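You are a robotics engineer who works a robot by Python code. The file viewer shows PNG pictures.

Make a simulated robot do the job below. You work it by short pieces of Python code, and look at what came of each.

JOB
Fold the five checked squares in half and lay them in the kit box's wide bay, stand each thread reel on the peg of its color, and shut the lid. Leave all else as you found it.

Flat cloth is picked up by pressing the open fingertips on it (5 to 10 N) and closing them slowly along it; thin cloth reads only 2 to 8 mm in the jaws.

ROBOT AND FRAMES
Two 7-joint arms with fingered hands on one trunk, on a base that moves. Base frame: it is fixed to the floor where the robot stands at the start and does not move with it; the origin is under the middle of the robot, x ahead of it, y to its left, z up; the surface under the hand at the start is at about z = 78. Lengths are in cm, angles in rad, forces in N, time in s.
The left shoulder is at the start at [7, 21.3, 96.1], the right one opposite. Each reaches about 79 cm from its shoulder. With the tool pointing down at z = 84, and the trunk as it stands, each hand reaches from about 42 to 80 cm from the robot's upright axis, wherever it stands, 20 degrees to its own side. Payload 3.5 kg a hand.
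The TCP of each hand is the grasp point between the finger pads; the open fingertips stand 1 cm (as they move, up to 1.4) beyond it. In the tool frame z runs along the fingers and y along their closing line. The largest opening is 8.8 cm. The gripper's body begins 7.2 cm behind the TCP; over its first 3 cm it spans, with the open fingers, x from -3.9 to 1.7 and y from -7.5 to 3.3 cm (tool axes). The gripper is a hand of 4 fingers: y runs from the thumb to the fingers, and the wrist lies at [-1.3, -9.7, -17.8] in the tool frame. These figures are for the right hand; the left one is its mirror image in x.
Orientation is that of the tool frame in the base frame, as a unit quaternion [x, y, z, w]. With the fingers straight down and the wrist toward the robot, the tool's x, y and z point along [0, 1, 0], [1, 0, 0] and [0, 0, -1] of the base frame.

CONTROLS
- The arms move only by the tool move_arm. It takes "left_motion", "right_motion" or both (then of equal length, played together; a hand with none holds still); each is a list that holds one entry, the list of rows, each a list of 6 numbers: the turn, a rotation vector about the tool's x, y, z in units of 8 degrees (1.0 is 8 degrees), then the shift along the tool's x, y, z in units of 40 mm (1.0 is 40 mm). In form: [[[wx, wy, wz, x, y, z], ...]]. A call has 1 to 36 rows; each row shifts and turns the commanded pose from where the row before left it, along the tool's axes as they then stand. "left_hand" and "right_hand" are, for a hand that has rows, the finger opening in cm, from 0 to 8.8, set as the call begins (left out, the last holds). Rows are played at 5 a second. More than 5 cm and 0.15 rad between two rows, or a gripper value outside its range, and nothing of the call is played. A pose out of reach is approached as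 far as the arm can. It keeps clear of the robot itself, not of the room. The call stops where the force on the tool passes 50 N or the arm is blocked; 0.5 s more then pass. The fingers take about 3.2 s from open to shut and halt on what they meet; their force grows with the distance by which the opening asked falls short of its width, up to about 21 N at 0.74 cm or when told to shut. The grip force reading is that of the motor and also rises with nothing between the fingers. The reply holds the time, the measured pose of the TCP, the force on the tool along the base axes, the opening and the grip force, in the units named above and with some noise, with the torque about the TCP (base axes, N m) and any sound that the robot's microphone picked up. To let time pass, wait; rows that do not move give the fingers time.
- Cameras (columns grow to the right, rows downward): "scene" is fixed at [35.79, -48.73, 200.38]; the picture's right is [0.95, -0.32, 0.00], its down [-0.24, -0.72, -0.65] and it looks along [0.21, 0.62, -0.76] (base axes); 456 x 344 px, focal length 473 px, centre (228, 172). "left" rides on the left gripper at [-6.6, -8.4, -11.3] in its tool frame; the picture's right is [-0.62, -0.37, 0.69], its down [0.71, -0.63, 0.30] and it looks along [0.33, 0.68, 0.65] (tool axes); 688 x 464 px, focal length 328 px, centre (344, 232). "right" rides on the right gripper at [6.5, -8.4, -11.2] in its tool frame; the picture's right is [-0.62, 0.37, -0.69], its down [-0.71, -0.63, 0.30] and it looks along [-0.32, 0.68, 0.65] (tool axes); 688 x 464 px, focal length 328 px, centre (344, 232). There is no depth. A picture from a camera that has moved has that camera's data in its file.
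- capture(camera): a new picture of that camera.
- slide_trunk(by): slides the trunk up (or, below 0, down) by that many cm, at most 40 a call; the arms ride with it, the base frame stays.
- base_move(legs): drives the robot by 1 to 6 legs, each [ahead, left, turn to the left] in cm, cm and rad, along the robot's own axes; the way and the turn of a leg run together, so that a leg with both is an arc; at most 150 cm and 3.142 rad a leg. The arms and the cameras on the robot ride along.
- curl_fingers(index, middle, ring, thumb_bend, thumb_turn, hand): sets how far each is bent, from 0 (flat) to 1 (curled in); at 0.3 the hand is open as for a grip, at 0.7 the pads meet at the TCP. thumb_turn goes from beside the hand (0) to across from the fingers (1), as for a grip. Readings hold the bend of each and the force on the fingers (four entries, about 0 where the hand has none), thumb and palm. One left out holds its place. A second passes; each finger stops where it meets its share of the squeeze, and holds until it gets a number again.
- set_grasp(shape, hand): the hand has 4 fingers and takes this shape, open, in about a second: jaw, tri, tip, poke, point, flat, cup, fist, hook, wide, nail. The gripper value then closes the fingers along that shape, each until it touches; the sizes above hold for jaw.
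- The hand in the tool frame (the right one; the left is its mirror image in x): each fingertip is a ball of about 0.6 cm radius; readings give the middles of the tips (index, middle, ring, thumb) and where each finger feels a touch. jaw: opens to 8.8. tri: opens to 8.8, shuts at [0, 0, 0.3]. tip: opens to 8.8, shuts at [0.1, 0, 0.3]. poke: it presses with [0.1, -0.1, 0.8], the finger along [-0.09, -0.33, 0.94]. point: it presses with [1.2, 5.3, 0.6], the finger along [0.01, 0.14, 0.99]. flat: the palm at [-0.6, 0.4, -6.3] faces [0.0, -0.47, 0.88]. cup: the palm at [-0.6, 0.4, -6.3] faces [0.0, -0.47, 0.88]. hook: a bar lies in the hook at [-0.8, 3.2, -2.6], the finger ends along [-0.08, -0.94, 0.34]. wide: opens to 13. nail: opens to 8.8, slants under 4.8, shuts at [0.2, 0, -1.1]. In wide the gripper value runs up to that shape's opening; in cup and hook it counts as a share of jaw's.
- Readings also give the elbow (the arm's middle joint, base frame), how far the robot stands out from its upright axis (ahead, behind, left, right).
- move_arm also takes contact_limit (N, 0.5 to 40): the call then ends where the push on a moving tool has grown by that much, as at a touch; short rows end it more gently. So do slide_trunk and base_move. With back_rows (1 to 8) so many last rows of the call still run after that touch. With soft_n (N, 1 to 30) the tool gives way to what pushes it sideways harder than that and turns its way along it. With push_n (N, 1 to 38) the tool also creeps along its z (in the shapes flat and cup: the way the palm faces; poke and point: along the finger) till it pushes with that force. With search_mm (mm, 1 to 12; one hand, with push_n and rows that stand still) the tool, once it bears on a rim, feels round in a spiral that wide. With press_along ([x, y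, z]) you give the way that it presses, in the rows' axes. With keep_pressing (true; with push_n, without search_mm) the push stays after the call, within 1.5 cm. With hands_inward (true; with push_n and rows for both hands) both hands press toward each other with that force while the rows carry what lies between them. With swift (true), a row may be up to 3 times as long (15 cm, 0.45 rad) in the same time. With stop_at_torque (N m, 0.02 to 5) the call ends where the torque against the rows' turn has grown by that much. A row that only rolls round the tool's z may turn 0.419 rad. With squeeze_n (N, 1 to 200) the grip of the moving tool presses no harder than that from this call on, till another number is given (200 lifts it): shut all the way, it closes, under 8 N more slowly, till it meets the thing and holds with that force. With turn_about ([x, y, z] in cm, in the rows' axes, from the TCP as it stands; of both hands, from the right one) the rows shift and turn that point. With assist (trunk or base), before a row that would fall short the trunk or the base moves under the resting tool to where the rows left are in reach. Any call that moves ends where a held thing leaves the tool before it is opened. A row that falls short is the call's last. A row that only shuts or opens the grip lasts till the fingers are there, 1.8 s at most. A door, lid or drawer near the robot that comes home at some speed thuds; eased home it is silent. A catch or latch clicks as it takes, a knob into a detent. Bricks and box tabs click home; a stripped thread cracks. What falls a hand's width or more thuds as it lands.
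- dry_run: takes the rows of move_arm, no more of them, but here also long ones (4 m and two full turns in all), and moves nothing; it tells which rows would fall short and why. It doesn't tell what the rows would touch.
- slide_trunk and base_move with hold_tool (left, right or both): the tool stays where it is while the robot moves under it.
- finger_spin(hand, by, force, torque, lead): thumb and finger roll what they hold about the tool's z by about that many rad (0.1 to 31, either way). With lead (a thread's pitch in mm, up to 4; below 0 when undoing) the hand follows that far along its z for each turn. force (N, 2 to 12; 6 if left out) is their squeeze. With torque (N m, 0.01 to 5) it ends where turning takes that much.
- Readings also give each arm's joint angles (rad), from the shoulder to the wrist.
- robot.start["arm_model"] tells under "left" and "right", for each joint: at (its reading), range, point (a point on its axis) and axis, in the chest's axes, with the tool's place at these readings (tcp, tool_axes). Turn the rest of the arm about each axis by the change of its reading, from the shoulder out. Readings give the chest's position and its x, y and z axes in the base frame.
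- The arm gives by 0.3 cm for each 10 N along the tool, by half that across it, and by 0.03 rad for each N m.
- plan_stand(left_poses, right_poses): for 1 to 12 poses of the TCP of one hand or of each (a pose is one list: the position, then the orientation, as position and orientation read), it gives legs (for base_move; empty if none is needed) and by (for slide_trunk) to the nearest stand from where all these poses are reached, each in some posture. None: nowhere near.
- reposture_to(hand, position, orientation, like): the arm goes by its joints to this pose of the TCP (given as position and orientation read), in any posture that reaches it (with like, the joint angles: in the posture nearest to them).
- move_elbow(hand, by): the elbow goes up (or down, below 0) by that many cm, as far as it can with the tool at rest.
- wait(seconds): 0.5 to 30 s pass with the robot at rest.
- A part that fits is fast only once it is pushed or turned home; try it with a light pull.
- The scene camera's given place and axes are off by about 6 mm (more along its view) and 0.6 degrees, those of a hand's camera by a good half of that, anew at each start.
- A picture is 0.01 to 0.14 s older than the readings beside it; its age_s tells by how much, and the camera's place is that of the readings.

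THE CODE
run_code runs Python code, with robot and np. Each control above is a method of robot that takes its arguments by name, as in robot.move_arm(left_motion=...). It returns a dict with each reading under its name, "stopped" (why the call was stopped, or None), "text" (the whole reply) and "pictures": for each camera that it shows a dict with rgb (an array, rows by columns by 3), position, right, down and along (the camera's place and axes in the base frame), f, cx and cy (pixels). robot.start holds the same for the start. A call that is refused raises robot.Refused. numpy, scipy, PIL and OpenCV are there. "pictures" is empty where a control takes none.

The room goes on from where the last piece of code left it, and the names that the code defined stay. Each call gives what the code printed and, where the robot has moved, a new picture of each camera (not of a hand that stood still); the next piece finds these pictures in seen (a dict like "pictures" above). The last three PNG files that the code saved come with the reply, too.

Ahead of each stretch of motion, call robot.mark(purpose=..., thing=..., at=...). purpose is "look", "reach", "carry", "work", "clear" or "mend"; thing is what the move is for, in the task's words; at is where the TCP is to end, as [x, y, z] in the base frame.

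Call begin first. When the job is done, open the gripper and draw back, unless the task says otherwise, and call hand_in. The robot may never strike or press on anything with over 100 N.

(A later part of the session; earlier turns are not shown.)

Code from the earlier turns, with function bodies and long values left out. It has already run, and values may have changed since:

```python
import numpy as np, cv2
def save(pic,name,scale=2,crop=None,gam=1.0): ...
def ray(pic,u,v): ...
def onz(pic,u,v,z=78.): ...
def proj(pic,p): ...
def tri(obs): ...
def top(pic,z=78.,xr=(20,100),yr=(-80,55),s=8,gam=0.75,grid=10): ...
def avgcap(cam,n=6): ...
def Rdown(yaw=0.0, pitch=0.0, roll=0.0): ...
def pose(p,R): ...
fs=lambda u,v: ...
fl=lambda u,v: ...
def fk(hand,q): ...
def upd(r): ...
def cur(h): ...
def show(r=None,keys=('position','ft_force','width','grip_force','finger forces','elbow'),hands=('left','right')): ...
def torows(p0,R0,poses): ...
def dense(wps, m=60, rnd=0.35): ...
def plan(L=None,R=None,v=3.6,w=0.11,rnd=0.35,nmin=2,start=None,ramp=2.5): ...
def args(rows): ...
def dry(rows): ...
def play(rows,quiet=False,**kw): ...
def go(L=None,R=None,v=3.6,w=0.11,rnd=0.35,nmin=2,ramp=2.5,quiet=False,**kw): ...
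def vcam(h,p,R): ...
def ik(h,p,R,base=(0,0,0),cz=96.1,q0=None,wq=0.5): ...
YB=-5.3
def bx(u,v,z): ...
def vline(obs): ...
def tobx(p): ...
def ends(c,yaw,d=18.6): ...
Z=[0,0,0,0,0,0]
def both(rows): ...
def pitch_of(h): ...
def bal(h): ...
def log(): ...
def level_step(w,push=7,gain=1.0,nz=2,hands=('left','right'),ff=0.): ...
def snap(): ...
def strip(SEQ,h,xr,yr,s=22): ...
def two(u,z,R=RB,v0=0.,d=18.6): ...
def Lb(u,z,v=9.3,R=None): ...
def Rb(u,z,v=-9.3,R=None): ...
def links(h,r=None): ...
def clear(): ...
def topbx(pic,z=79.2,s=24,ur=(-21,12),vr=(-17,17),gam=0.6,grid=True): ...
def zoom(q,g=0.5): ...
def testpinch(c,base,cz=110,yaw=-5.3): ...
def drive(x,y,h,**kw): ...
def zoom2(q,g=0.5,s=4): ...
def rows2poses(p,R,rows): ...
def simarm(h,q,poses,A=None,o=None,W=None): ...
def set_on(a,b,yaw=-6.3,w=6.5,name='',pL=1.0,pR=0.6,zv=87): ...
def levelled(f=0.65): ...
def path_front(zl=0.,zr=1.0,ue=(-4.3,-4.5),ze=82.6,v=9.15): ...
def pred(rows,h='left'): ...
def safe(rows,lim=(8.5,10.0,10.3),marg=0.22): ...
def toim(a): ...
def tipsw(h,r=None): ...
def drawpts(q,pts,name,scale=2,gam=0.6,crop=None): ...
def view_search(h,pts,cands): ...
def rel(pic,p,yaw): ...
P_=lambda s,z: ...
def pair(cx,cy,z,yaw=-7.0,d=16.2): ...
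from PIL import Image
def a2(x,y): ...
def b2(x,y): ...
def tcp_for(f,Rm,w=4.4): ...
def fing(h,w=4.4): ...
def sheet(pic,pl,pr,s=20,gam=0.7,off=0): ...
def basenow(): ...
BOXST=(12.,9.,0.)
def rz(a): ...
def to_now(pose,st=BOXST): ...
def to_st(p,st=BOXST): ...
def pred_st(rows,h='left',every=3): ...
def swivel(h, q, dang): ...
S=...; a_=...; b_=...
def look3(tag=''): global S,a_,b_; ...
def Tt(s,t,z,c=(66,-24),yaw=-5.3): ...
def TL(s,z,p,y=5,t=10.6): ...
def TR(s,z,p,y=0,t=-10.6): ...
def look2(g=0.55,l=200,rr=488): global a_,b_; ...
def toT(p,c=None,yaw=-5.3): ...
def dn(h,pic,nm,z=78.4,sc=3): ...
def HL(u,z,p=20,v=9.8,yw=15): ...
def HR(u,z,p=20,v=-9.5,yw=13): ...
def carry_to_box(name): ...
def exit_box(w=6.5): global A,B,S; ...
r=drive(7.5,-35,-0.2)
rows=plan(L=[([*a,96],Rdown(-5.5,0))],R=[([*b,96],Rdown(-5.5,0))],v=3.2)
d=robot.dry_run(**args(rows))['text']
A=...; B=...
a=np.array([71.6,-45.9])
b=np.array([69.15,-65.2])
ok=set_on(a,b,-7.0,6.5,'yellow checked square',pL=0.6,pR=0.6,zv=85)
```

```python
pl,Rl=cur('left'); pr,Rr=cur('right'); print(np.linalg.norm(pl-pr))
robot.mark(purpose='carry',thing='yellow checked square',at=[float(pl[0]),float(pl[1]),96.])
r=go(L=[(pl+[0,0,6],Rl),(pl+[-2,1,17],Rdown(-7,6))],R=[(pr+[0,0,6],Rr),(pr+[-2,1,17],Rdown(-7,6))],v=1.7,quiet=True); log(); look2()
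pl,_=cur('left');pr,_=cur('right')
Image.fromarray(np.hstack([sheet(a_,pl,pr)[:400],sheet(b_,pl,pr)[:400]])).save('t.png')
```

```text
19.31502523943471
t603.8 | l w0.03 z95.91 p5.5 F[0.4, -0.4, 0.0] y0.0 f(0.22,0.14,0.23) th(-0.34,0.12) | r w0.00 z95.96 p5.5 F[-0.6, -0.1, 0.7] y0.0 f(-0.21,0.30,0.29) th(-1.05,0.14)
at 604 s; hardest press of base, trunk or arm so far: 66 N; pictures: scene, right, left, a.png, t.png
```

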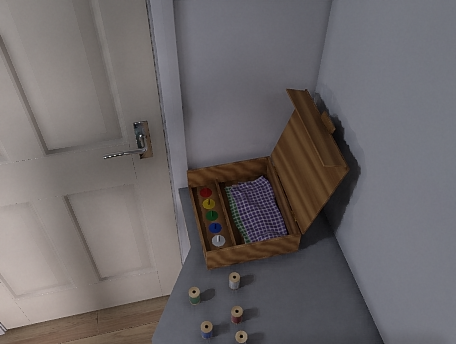

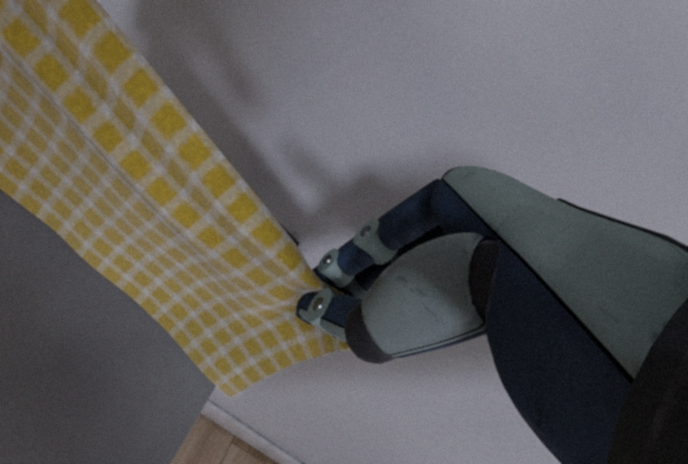

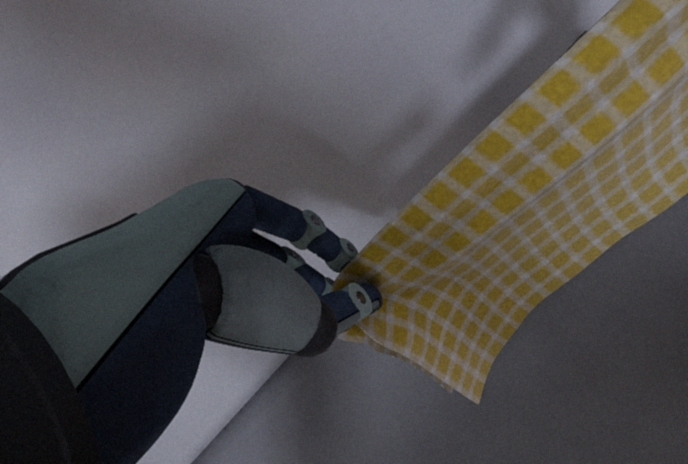

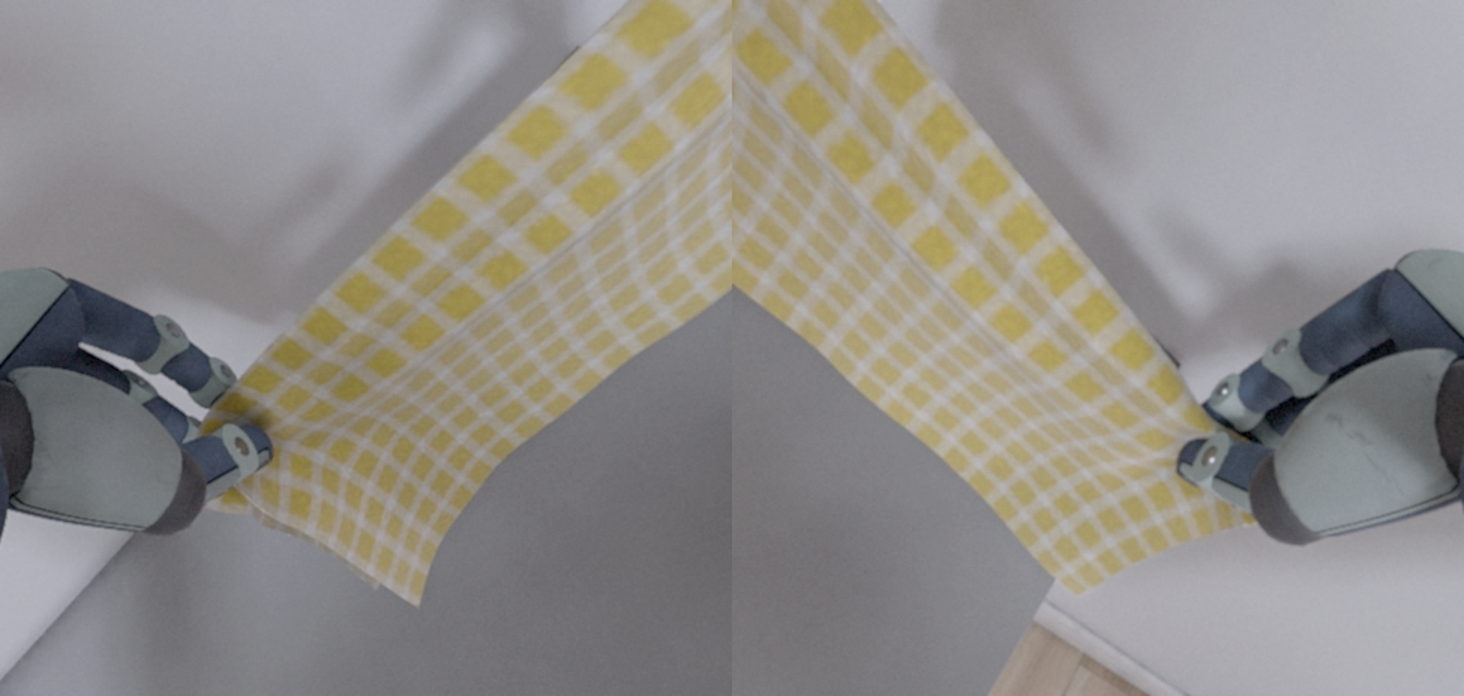

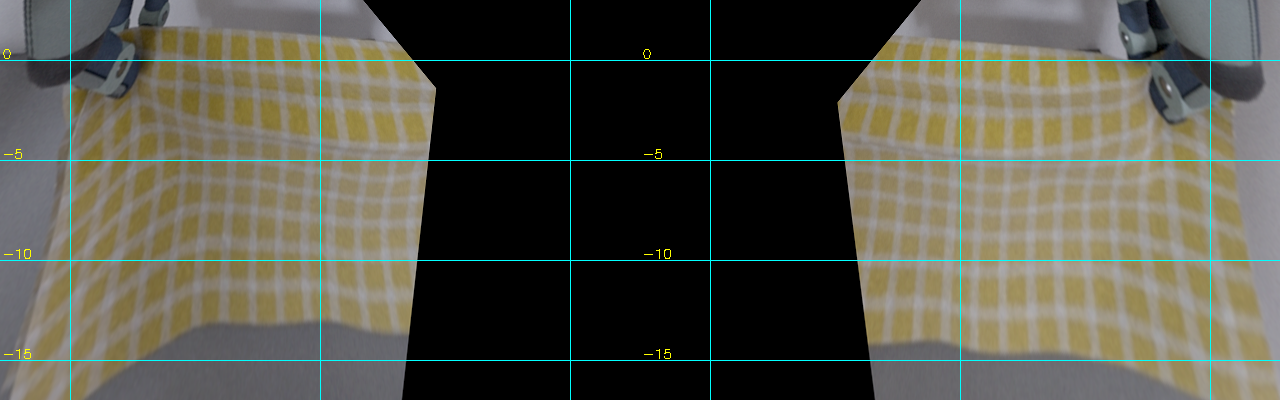

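```python
def HL(u,z,p=20,v=9.7,yw=15): return (bx(u,v,z),Rdown(YB+yw,p))
def HR(u,z,p=20,v=-9.5,yw=13): return (bx(u,v,z),Rdown(YB+yw,p))
path=[(-5,102,8),(-7.2,96.5,8),(-8,93.5,8),(-6.5,91.3,8),(-1.5,88,12),(4.2,84,20)]
rows=plan(L=[to_now(HL(*a)) for a in path],R=[to_now(HR(*a)) for a in path],v=3.0)
print(len(rows['left']),robot.dry_run(**args(rows))['text'][:200])
pred_st(rows,every=3)
```

```text
21 every row is in reach
left fingertips at the last pose, as now bent (base frame): [[78.4, -18.6, 84.2], [77.5, -17.0, 83.8], [77.6, -15.7, 84.0], [77.3, -18.3, 83.8]]
right fingertips at the last pose
0 [-10.8, -19.4, -18.5] elbow [ 44.  23. 132.] marg 0.21 j2
3 [-6.2, -13.0, -12.0] elbow [ 43.  28. 135.] marg 0.36 j2
6 [-0.9, -5.5, -4.5] elbow [ 41.  33. 137.] marg 0.54 j1
9 [4.3, 2.2, 2.9] elbow [ 38.  39. 139.] marg 0.43 j1
12 [8.5, 7.5, 7.8] elbow [ 36.  43. 137.] marg 0.42 j1
15 [9.2, 8.0, 7.7] elbow [ 41.  44. 132.] marg 0.63 j4
18 [7.6, 7.5, 7.2] elbow [ 46.  41. 125.] marg 0.81 j2
20 [7.0, 7.3, 7.0] elbow [ 46.  41. 122.] marg 0.79 j2
at 604 s; hardest press of base, trunk or arm so far: 66 N; pictures: scene
```

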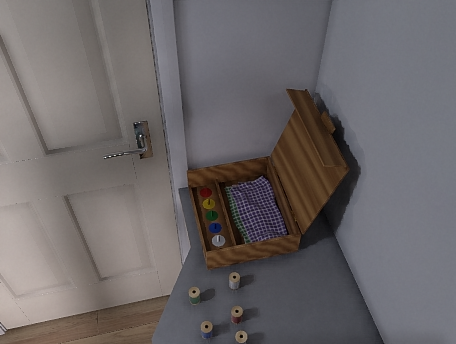

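```python
def carry_to_box(name):
    rows=plan(L=[to_now(HL(-5,102,8))],R=[to_now(HR(-5,102,8))],v=3.0)
    d=robot.dry_run(**args(rows))['text']
    if not d.startswith('every'): print(d); return False
    robot.mark(purpose='carry',thing=name,at=[float(x) for x in bx(-7.5,9.7,95)])
    r=play(rows,quiet=True); log()
    if r['stopped']: return False
    ev=tobx(to_st(r['left_elbow']))[1]; print('elbow v at stand',ev)
    if ev>5.6:
        q=r['left_joint angles']; Ach=np.array(r['chest axes']).T; och=np.array(r['chest position']); e0=fk('left',q)[2][3]@Ach.T+och
        for da in np.arange(0.1,1.6,0.05):
            e=fk('left',swivel('left',q,da))[2][3]@Ach.T+och
            if tobx(to_st(e))[1]<3.5: break
        by=max(float(e[2]-e0[2]),1.0); print('elbow up',by)
        r=upd(robot.move_elbow(hand='left',by=by+0.3)); ev=tobx(to_st(r['left_elbow']))[1]; print('elbow v at stand',ev)
        if ev>6.2: return False
    r=drive(*BOXST); return not r['stopped']
if carry_to_box('yellow checked square'):
    path=[(-7,97,8),(-7.5,95,8)]
    rows=plan(L=[HL(*a) for a in path],R=[HR(*a) for a in path],v=1.8)
    if safe(rows): play(rows,quiet=True); log(); look3()
```

```text
t608.2 | l w0.03 z102.02 p8.0 F[0.5, -0.3, 0.1] y0.0 f(0.22,0.14,0.23) th(-0.34,0.12) | r w0.00 z102.04 p8.3 F[-0.8, 0.1, 0.8] y0.0 f(-0.21,0.30,0.29) th(-1.05,0.14) 
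elbow v at stand 7.0
elbow up 1.0
elbow v at stand 4.1
t 613.1 stopped: None | base [11.74, 8.84, -0.005] chest z 117.19 out [59.0, 26.0, 37.0, 28.0]
  left {'position': [68.16, 41.12, 101.99], 'ft_force': [0.6, 0.0, 0.0], 'width': 0.03, 'elbow': [35.8, 38.79, 140.18]}
  right {'position': [66.16, 22.01, 101.98], 'ft_force': [-0.9, -0.3, 0.7], 'width': 0.0, 'elbow': [44.29, -2.81, 129.31]}
  >> ['hardest press of base, trunk or arm so far: 66 N', 'stops so far: 2']
pred max v [6.3 7.7 7.8] end q [ 2.47  0.35 -0.14  2.03  0.02  0.38 -0.24] least margin 0.36 at j1
t615.6 | l w0.03 z95.04 p8.0 F[0.6, 0.0, 0.2] y0.0 f(0.16,0.14,0.27) th(-0.49,0.10) | r w0.00 z95.00 p8.1 F[-0.7, -0.3, 0.8] y0.0 f(-0.21,0.30,0.29) th(-1.00,0.14)
at 616 s; hardest press of base, trunk or arm so far: 66 N; pictures: scene, right, left, s.png, a.png
```

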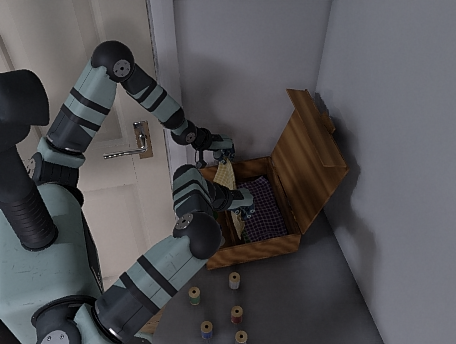

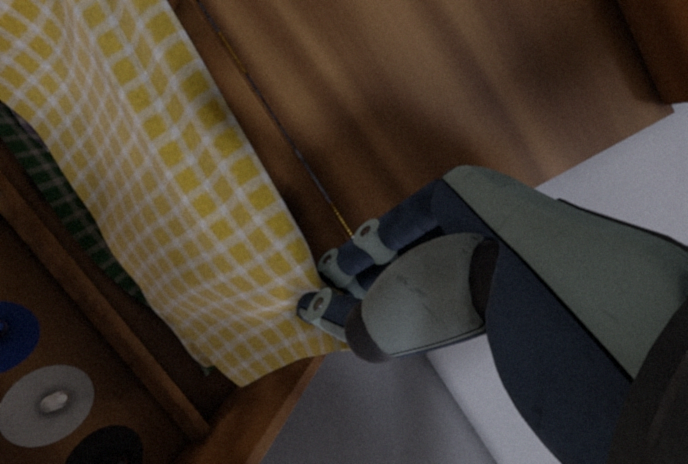

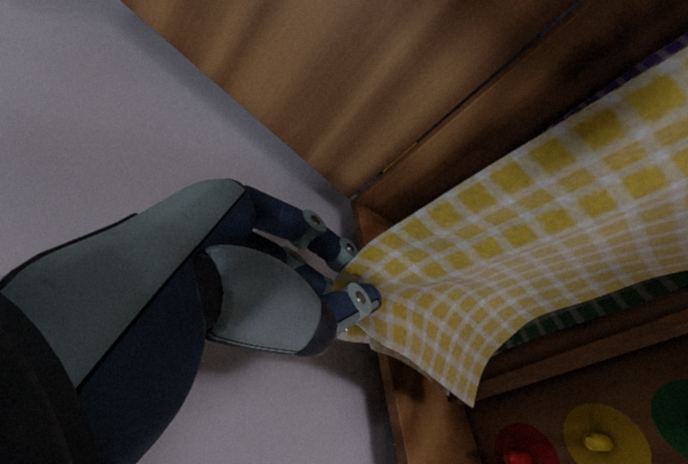

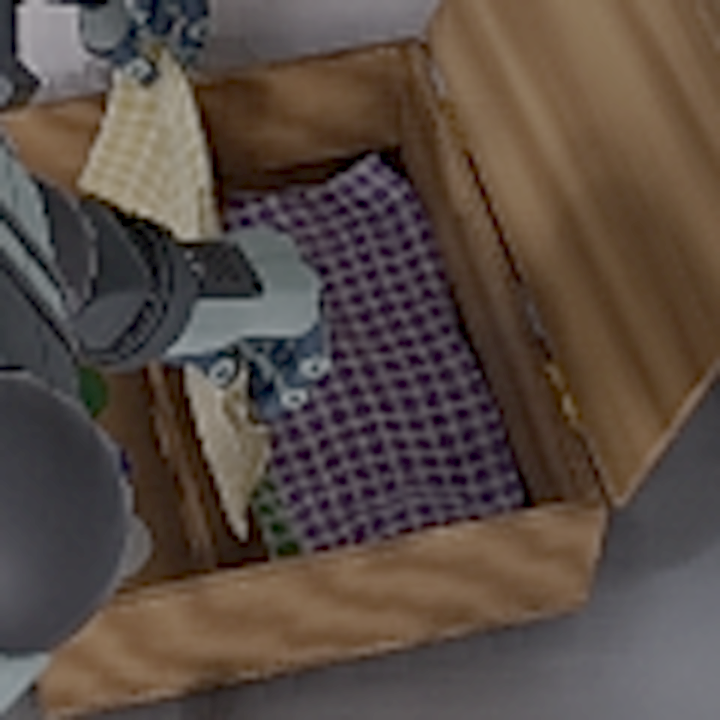

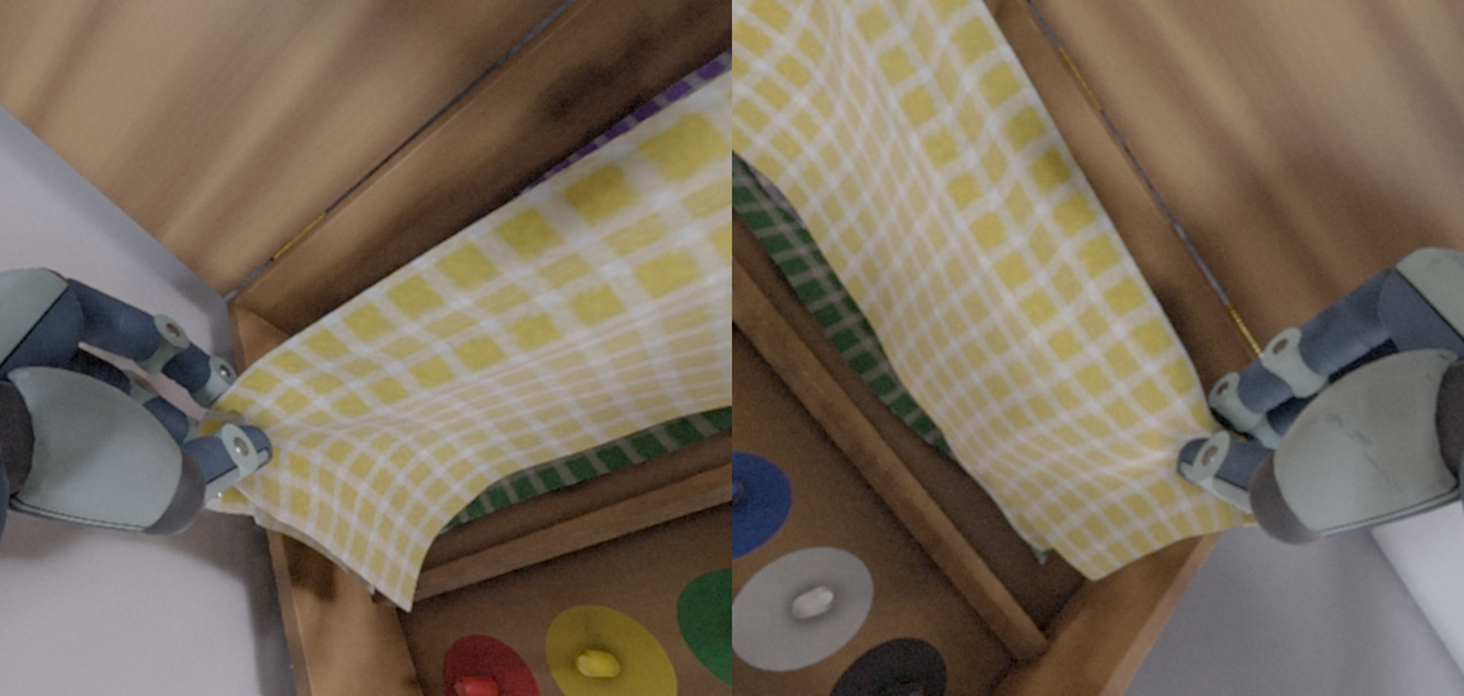

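```python
path=[(-8.3,92.6,8),(-7,90.6,8),(-2.3,87.7,12),(1,85.9,16),(3.0,84.3,20)]
rows=plan(L=[HL(*a) for a in path],R=[HR(*a) for a in path],v=1.2)
if safe(rows):
    robot.mark(purpose='carry',thing='yellow checked square',at=[float(x) for x in bx(3,9.7,84.3)])
    play(rows,quiet=True); log(); look3()
```

```text
pred max v [6.9 8.  7.8] end q [ 1.91  0.32  0.03  1.52 -0.03  0.61 -0.19] least margin 0.48 at j4
t619.5 | l w0.03 z84.27 p20.1 F[0.8, -0.4, 0.4] y0.0 f(0.16,0.14,0.27) th(-0.25,0.10) | r w0.00 z84.36 p19.8 F[-0.4, 0.3, 1.5] y-8.3 f(-0.21,0.30,0.29) th(-1.00,0.14)
at 619 s; hardest press of base, trunk or arm so far: 66 N; pictures: scene, right, left, s.png, a.png
```

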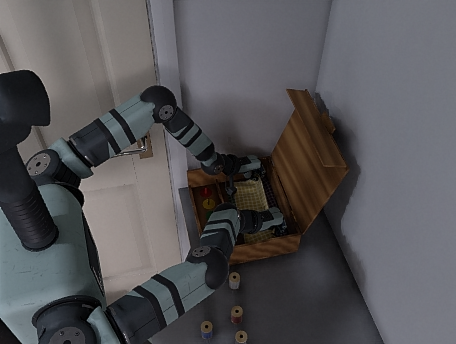

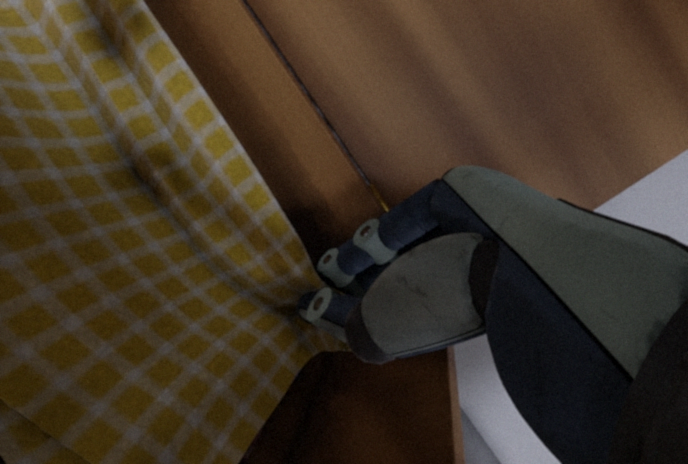

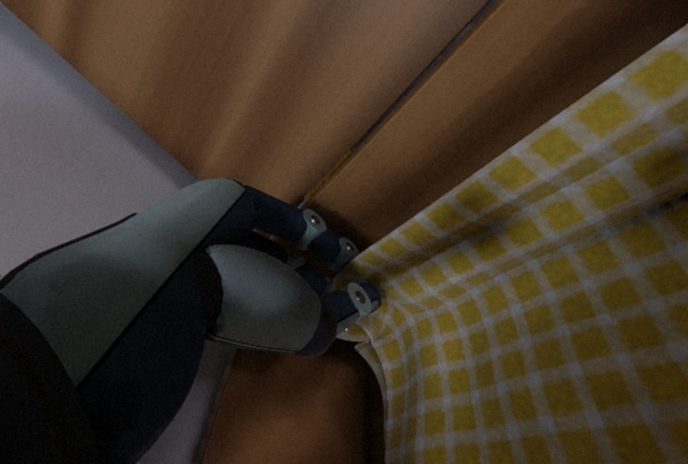

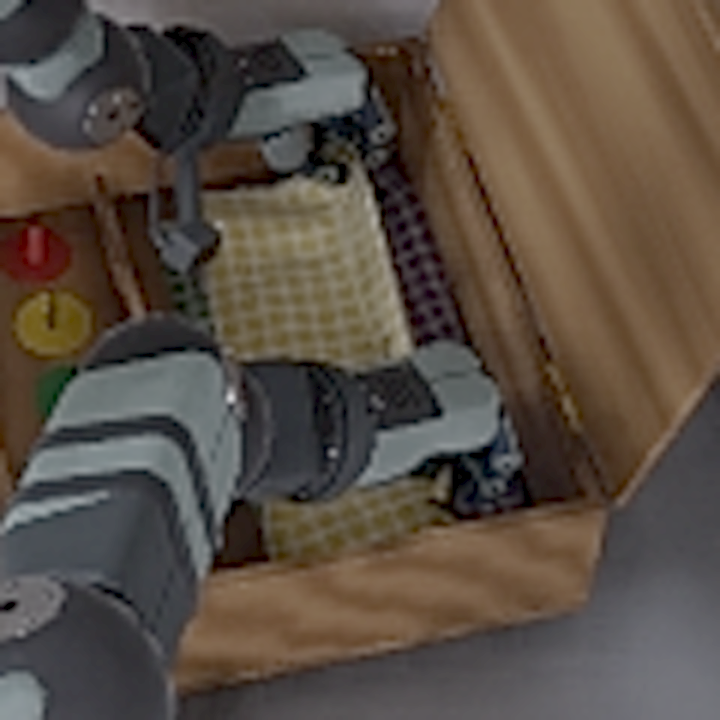

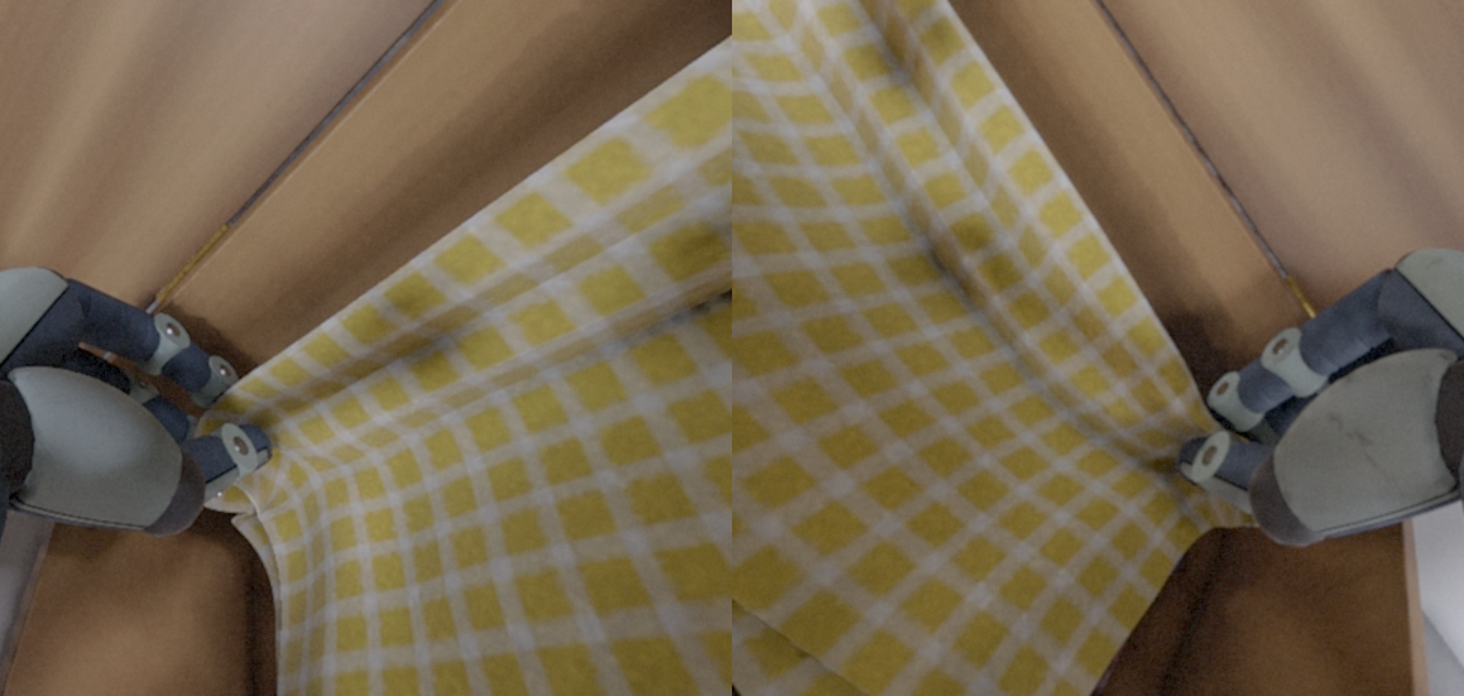

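```python
robot.mark(purpose='clear',thing='yellow checked square',at=[float(x) for x in bx(4,9.5,89)])
rows=plan(L=[HL(4.2,84.3)],R=[HR(4.2,84.3)],v=0.2,nmin=7)
if safe(rows):
    play(rows,left_hand=2.6,right_hand=2.6,quiet=True); log()
    rows=plan(L=[HL(4.6,86),HL(4.4,89)],R=[HR(4.6,86),HR(4.4,89)],v=1.1)
    if safe(rows): play(rows,quiet=True); log(); look3()
```

```text
pred max v [5.4 7.1 7. ] end q [ 1.89  0.31  0.04  1.47 -0.02  0.58 -0.18] least margin 0.71 at j2
t621.8 | l w2.50 z84.32 p19.8 F[0.7, 0.0, 0.2] y0.0 f(1.92,0.28,0.36) th(-2.02,0.27) | r w2.53 z84.20 p19.8 F[-0.9, 0.0, 1.7] y-6.0 f(1.96,0.27,0.35) th(-2.03,0.29) 
pred max v [5.1 6.8 7. ] end q [ 2.04  0.31  0.02  1.55  0.01  0.53 -0.18] least margin 0.70 at j2
t623.7 | l w2.50 z89.06 p19.8 F[0.7, -0.1, 0.4] y0.0 f(1.92,0.28,0.36) th(-2.02,0.27) | r w2.62 z89.07 p20.4 F[-0.3, -0.2, 1.7] y-7.9 f(1.96,0.27,0.35) th(-2.03,0.29)
at 624 s; hardest press of base, trunk or arm so far: 66 N; pictures: scene, right, left, s.png, a.png
```

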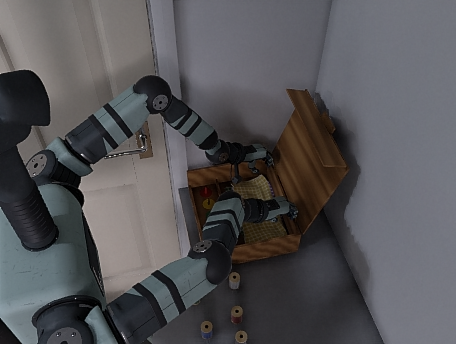

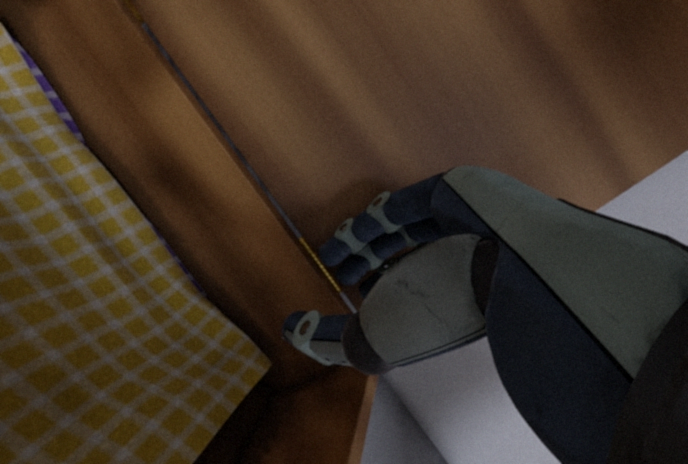

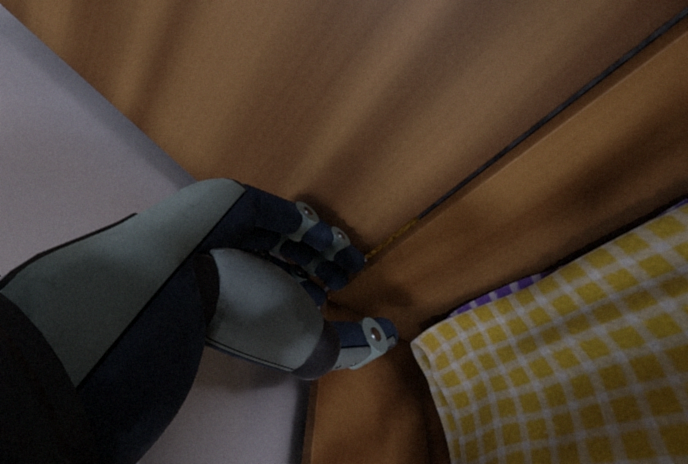

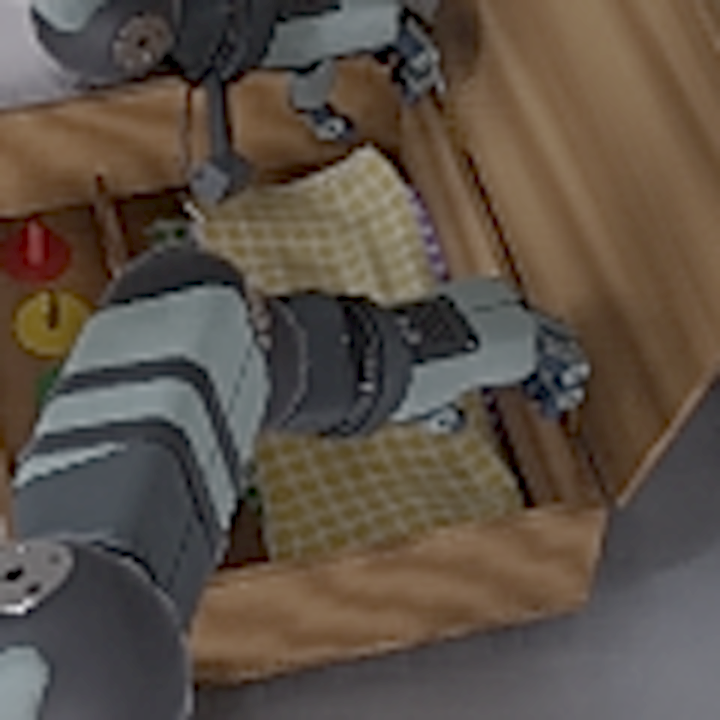

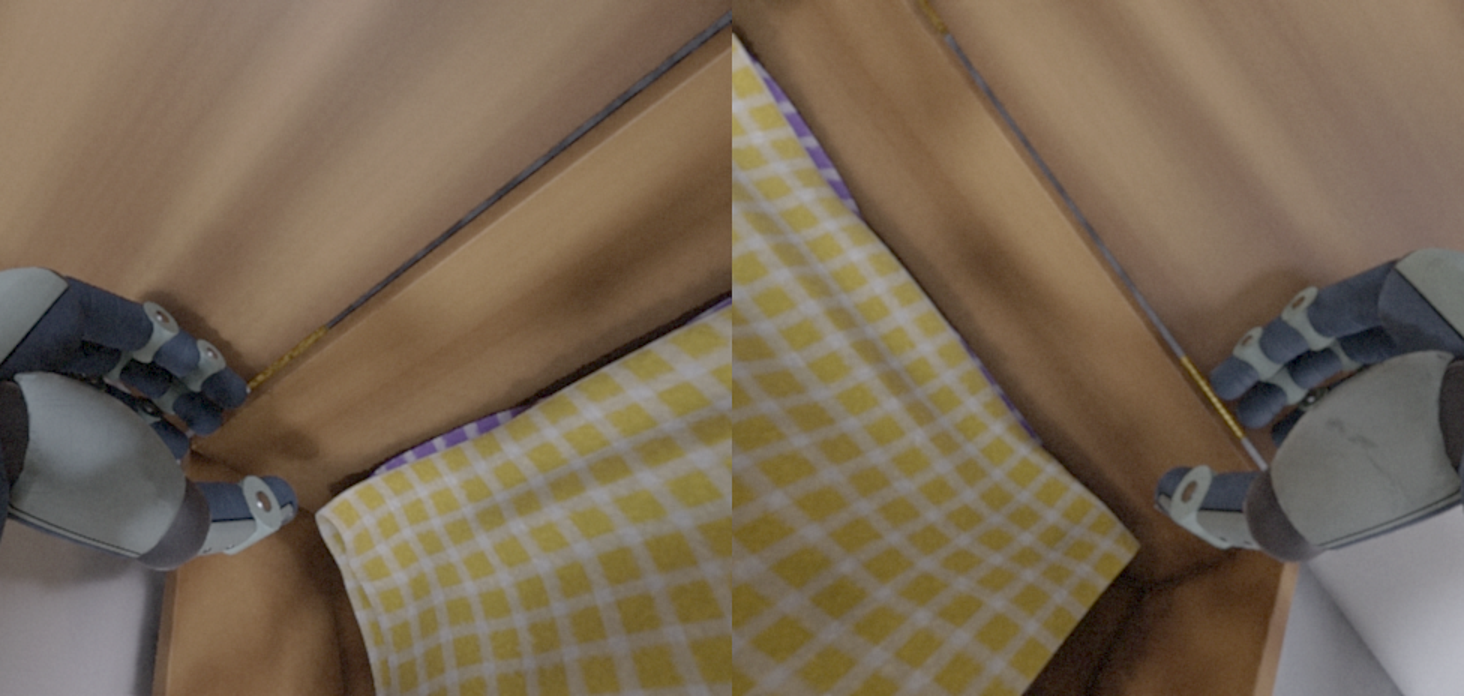

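```python
robot.mark(purpose='reach',thing='red checked square',at=[43.5,-43,90])
exit_box()
r=drive(-5,-35,-0.22)
```

```text
pred max v [5.1 6.5 6.7] end q [ 2.54  0.2   0.12  2.02  0.1   0.2  -0.21] least margin 0.43 at j1
t626.6 | l w6.72 z98.85 p5.4 F[0.7, 0.0, 0.1] y0.0 f(3.76,0.31,0.46) th(-4.08,0.33) | r w6.37 z98.97 p4.7 F[-0.7, -0.2, 0.4] y0.0 f(3.72,0.34,0.23) th(-3.87,0.18) 
t 630.0 stopped: None | base [-4.37, -35.63, -0.207] chest z 117.17 out [60.0, 26.0, 33.0, 31.0]
  left {'position': [53.2, -27.16, 98.89], 'ft_force': [0.6, -0.1, 0.1], 'width': 6.72, 'elbow': [26.5, -14.81, 139.39]}
  right {'position': [46.89, -51.48, 98.99], 'ft_force': [-0.6, 0.2, 0.7], 'width': 6.37, 'elbow': [23.29, -67.1, 130.1]}
  >> ['hardest press of base, trunk or arm so far: 66 N', 'stops so far: 2']
at 630 s; hardest press of base, trunk or arm so far: 66 N; pictures: scene, right, left, t.png, s.png
```

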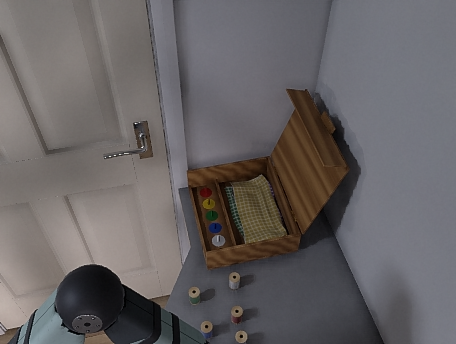

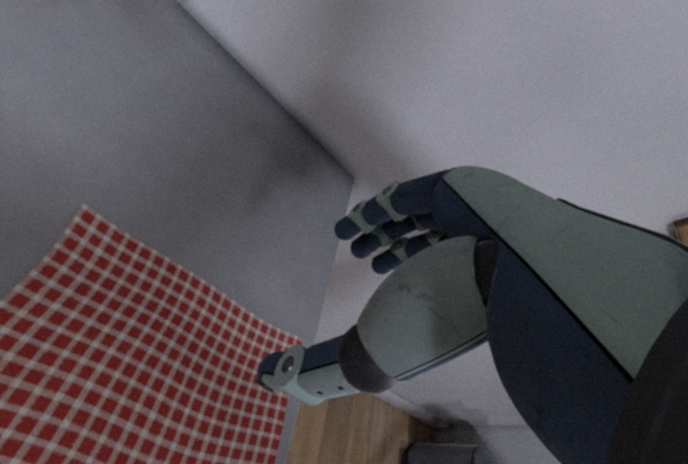

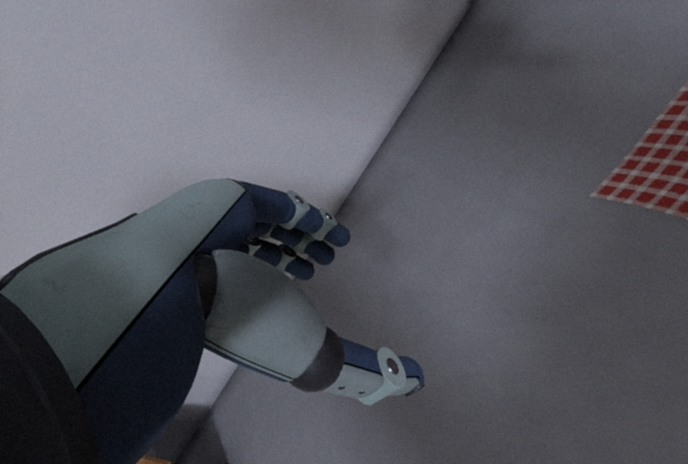

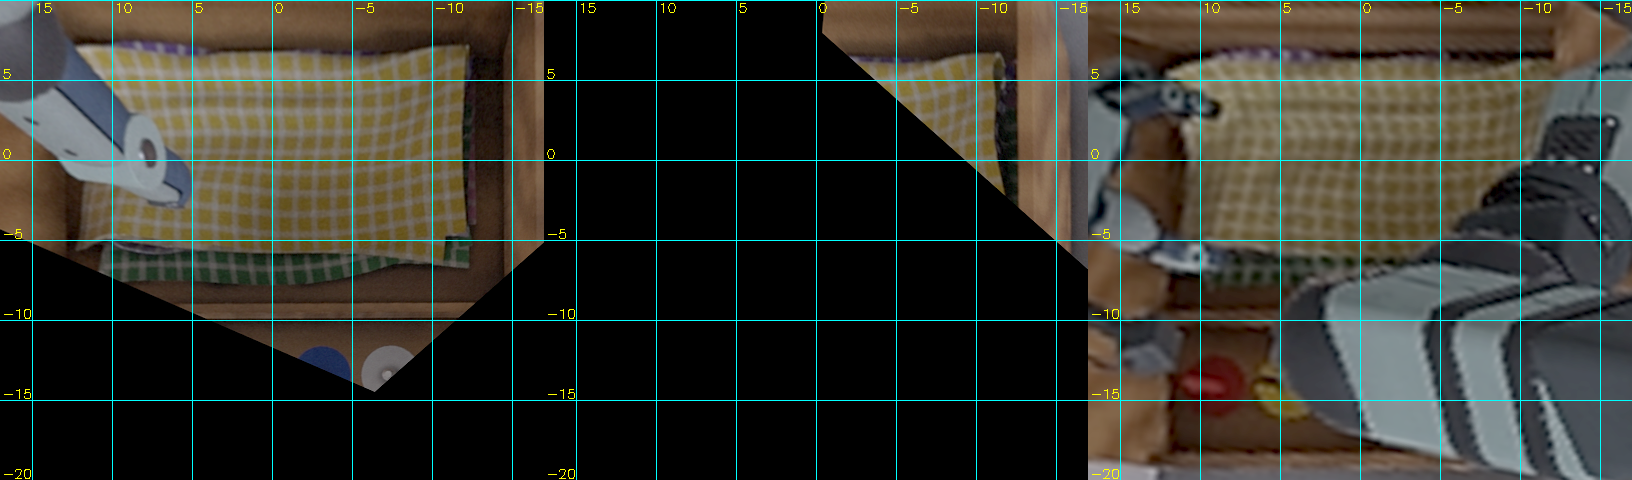

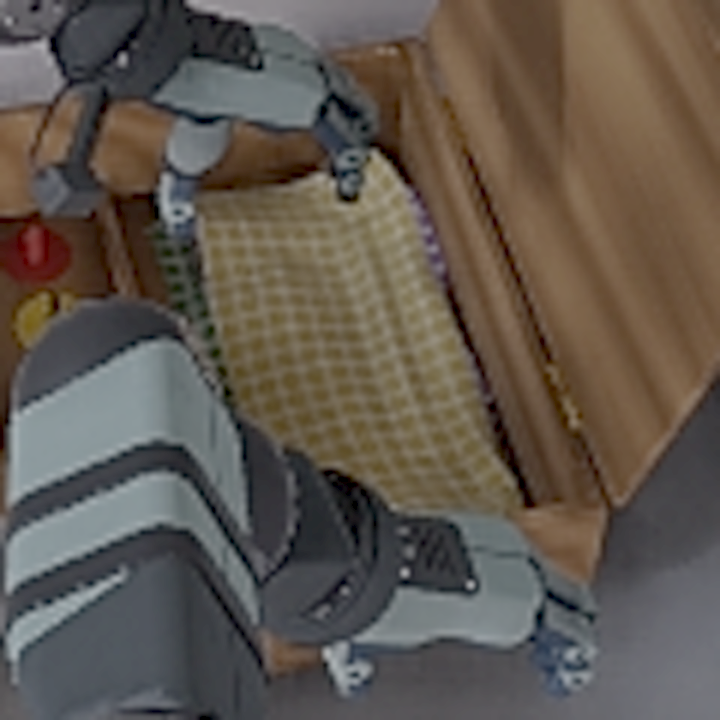

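```python
a,b=ends((39.5,-52.4),-5.7,20)
rows=plan(L=[([*a,93],Rdown(-5.7,0))],R=[([*b,93],Rdown(-5.7,0))],v=3.2)
d=robot.dry_run(**args(rows))['text']; print(d[:300])
if d.startswith('every'):
    play(rows,quiet=True); log()
    A=avgcap('left',3); B=avgcap('right',3)
    ta=top(A,78.3,(24,62),(-71,-35),s=20,gam=0.6,grid=5); tb=top(B,78.3,(24,62),(-71,-35),s=20,gam=0.6,grid=5)
    Image.fromarray(np.hstack([ta,tb])).save('t.png')
```

```text
every row is in reach
left fingertips at the last pose, as now bent (base frame): [[44.3, -43.3, 92.7], [44.4, -41.9, 92.6], [44.5, -40.4, 93.0], [36.5, -42.0, 92.7]]
right fingertips at the last pose, as now bent (base frame): [[42.3, -62.2, 92.7], [42.2, -63.6, 92.7], [42.1, -65.1, 93.0], [34.6, -
t632.9 | l w6.72 z93.01 p0.1 F[0.3, -0.2, 0.1] y0.0 f(3.76,0.31,0.46) th(-4.08,0.33) | r w6.37 z93.01 p0.1 F[-1.1, -0.1, 0.7] y0.0 f(3.72,0.34,0.23) th(-3.87,0.18)
at 633 s; hardest press of base, trunk or arm so far: 66 N; pictures: scene, right, left, t.png
```

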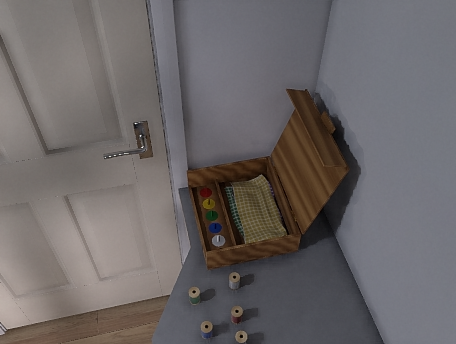

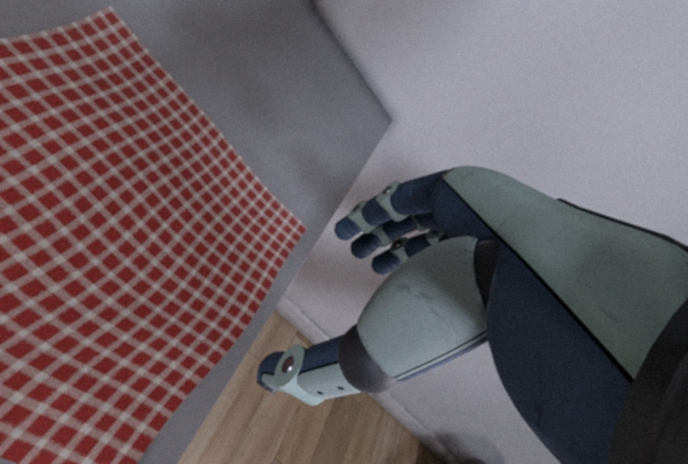

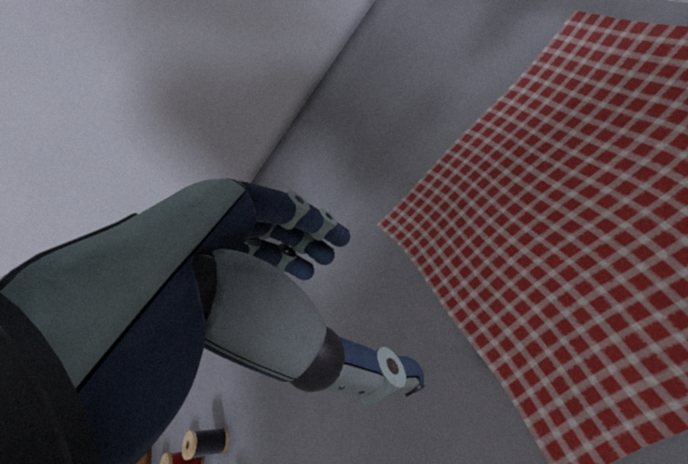

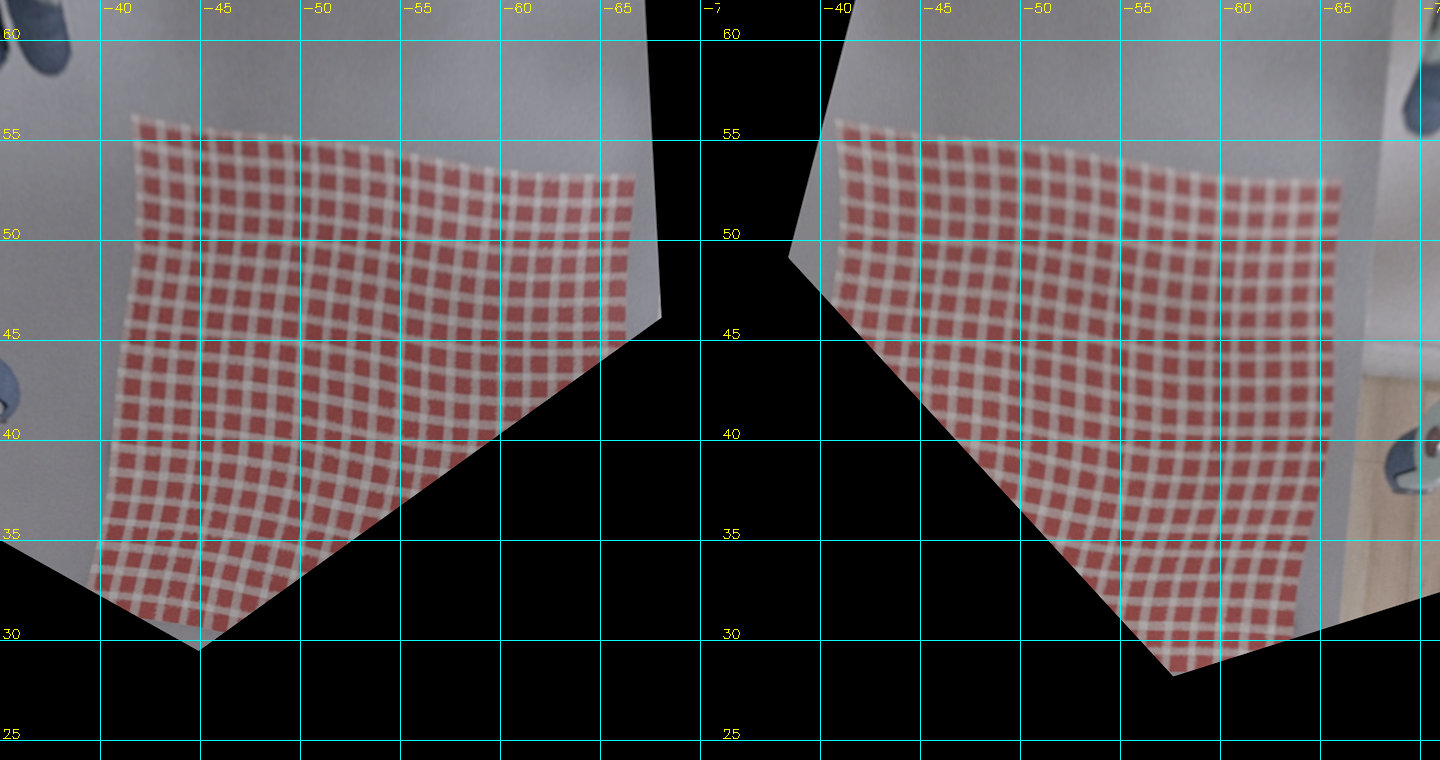

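```python
a=np.array([43.05,-43.4]); b=np.array([40.85,-62.7])
ok=set_on(a,b,-7.0,6.5,'red checked square',pL=0.6,pR=0.6,zv=85)
if ok:
    for i in range(3):
        if levelled(0.75): break
        level_step(None,push=8,gain=0.8)
    if levelled(0.85):
        upd(robot.move_arm(**both([Z]*14),left_hand=0,right_hand=0,push_n=6)); log()
    look2()
```

```text
pred max v [-64.6 -76.1 -75.2] end q [ 1.9  -0.26  0.56  1.77  0.75  0.45  0.5 ] least margin 0.14 at j2
t634.4 | l w6.72 z79.86 p0.6 F[0.6, -0.3, 0.2] y0.0 f(3.76,0.31,0.46) th(-4.08,0.33) | r w6.37 z79.92 p0.5 F[-0.7, 0.0, 0.5] y0.0 f(3.72,0.34,0.23) th(-3.87,0.18) 
t635.9 | l w5.92 z79.22 p0.9 F[0.6, 0.0, 7.7] y-1.1 f(3.49,0.28,0.23) th(-3.76,0.25) | r w6.34 z79.13 p0.8 F[-1.8, -0.6, 8.5] y1.9 f(3.72,0.34,0.23) th(-4.07,0.14) 
t642.2 | l w0.19 z79.26 p0.8 F[0.1, -2.7, 5.9] y-1.0 f(0.59,0.28,0.27) th(0.09,-0.14) | r w0.32 z79.16 p0.6 F[-1.9, 0.6, 6.7] y1.0 f(0.45,0.15,0.36) th(-0.38,0.05)
at 642 s; hardest press of base, trunk or arm so far: 66 N; pictures: scene, right, left, a.png
```

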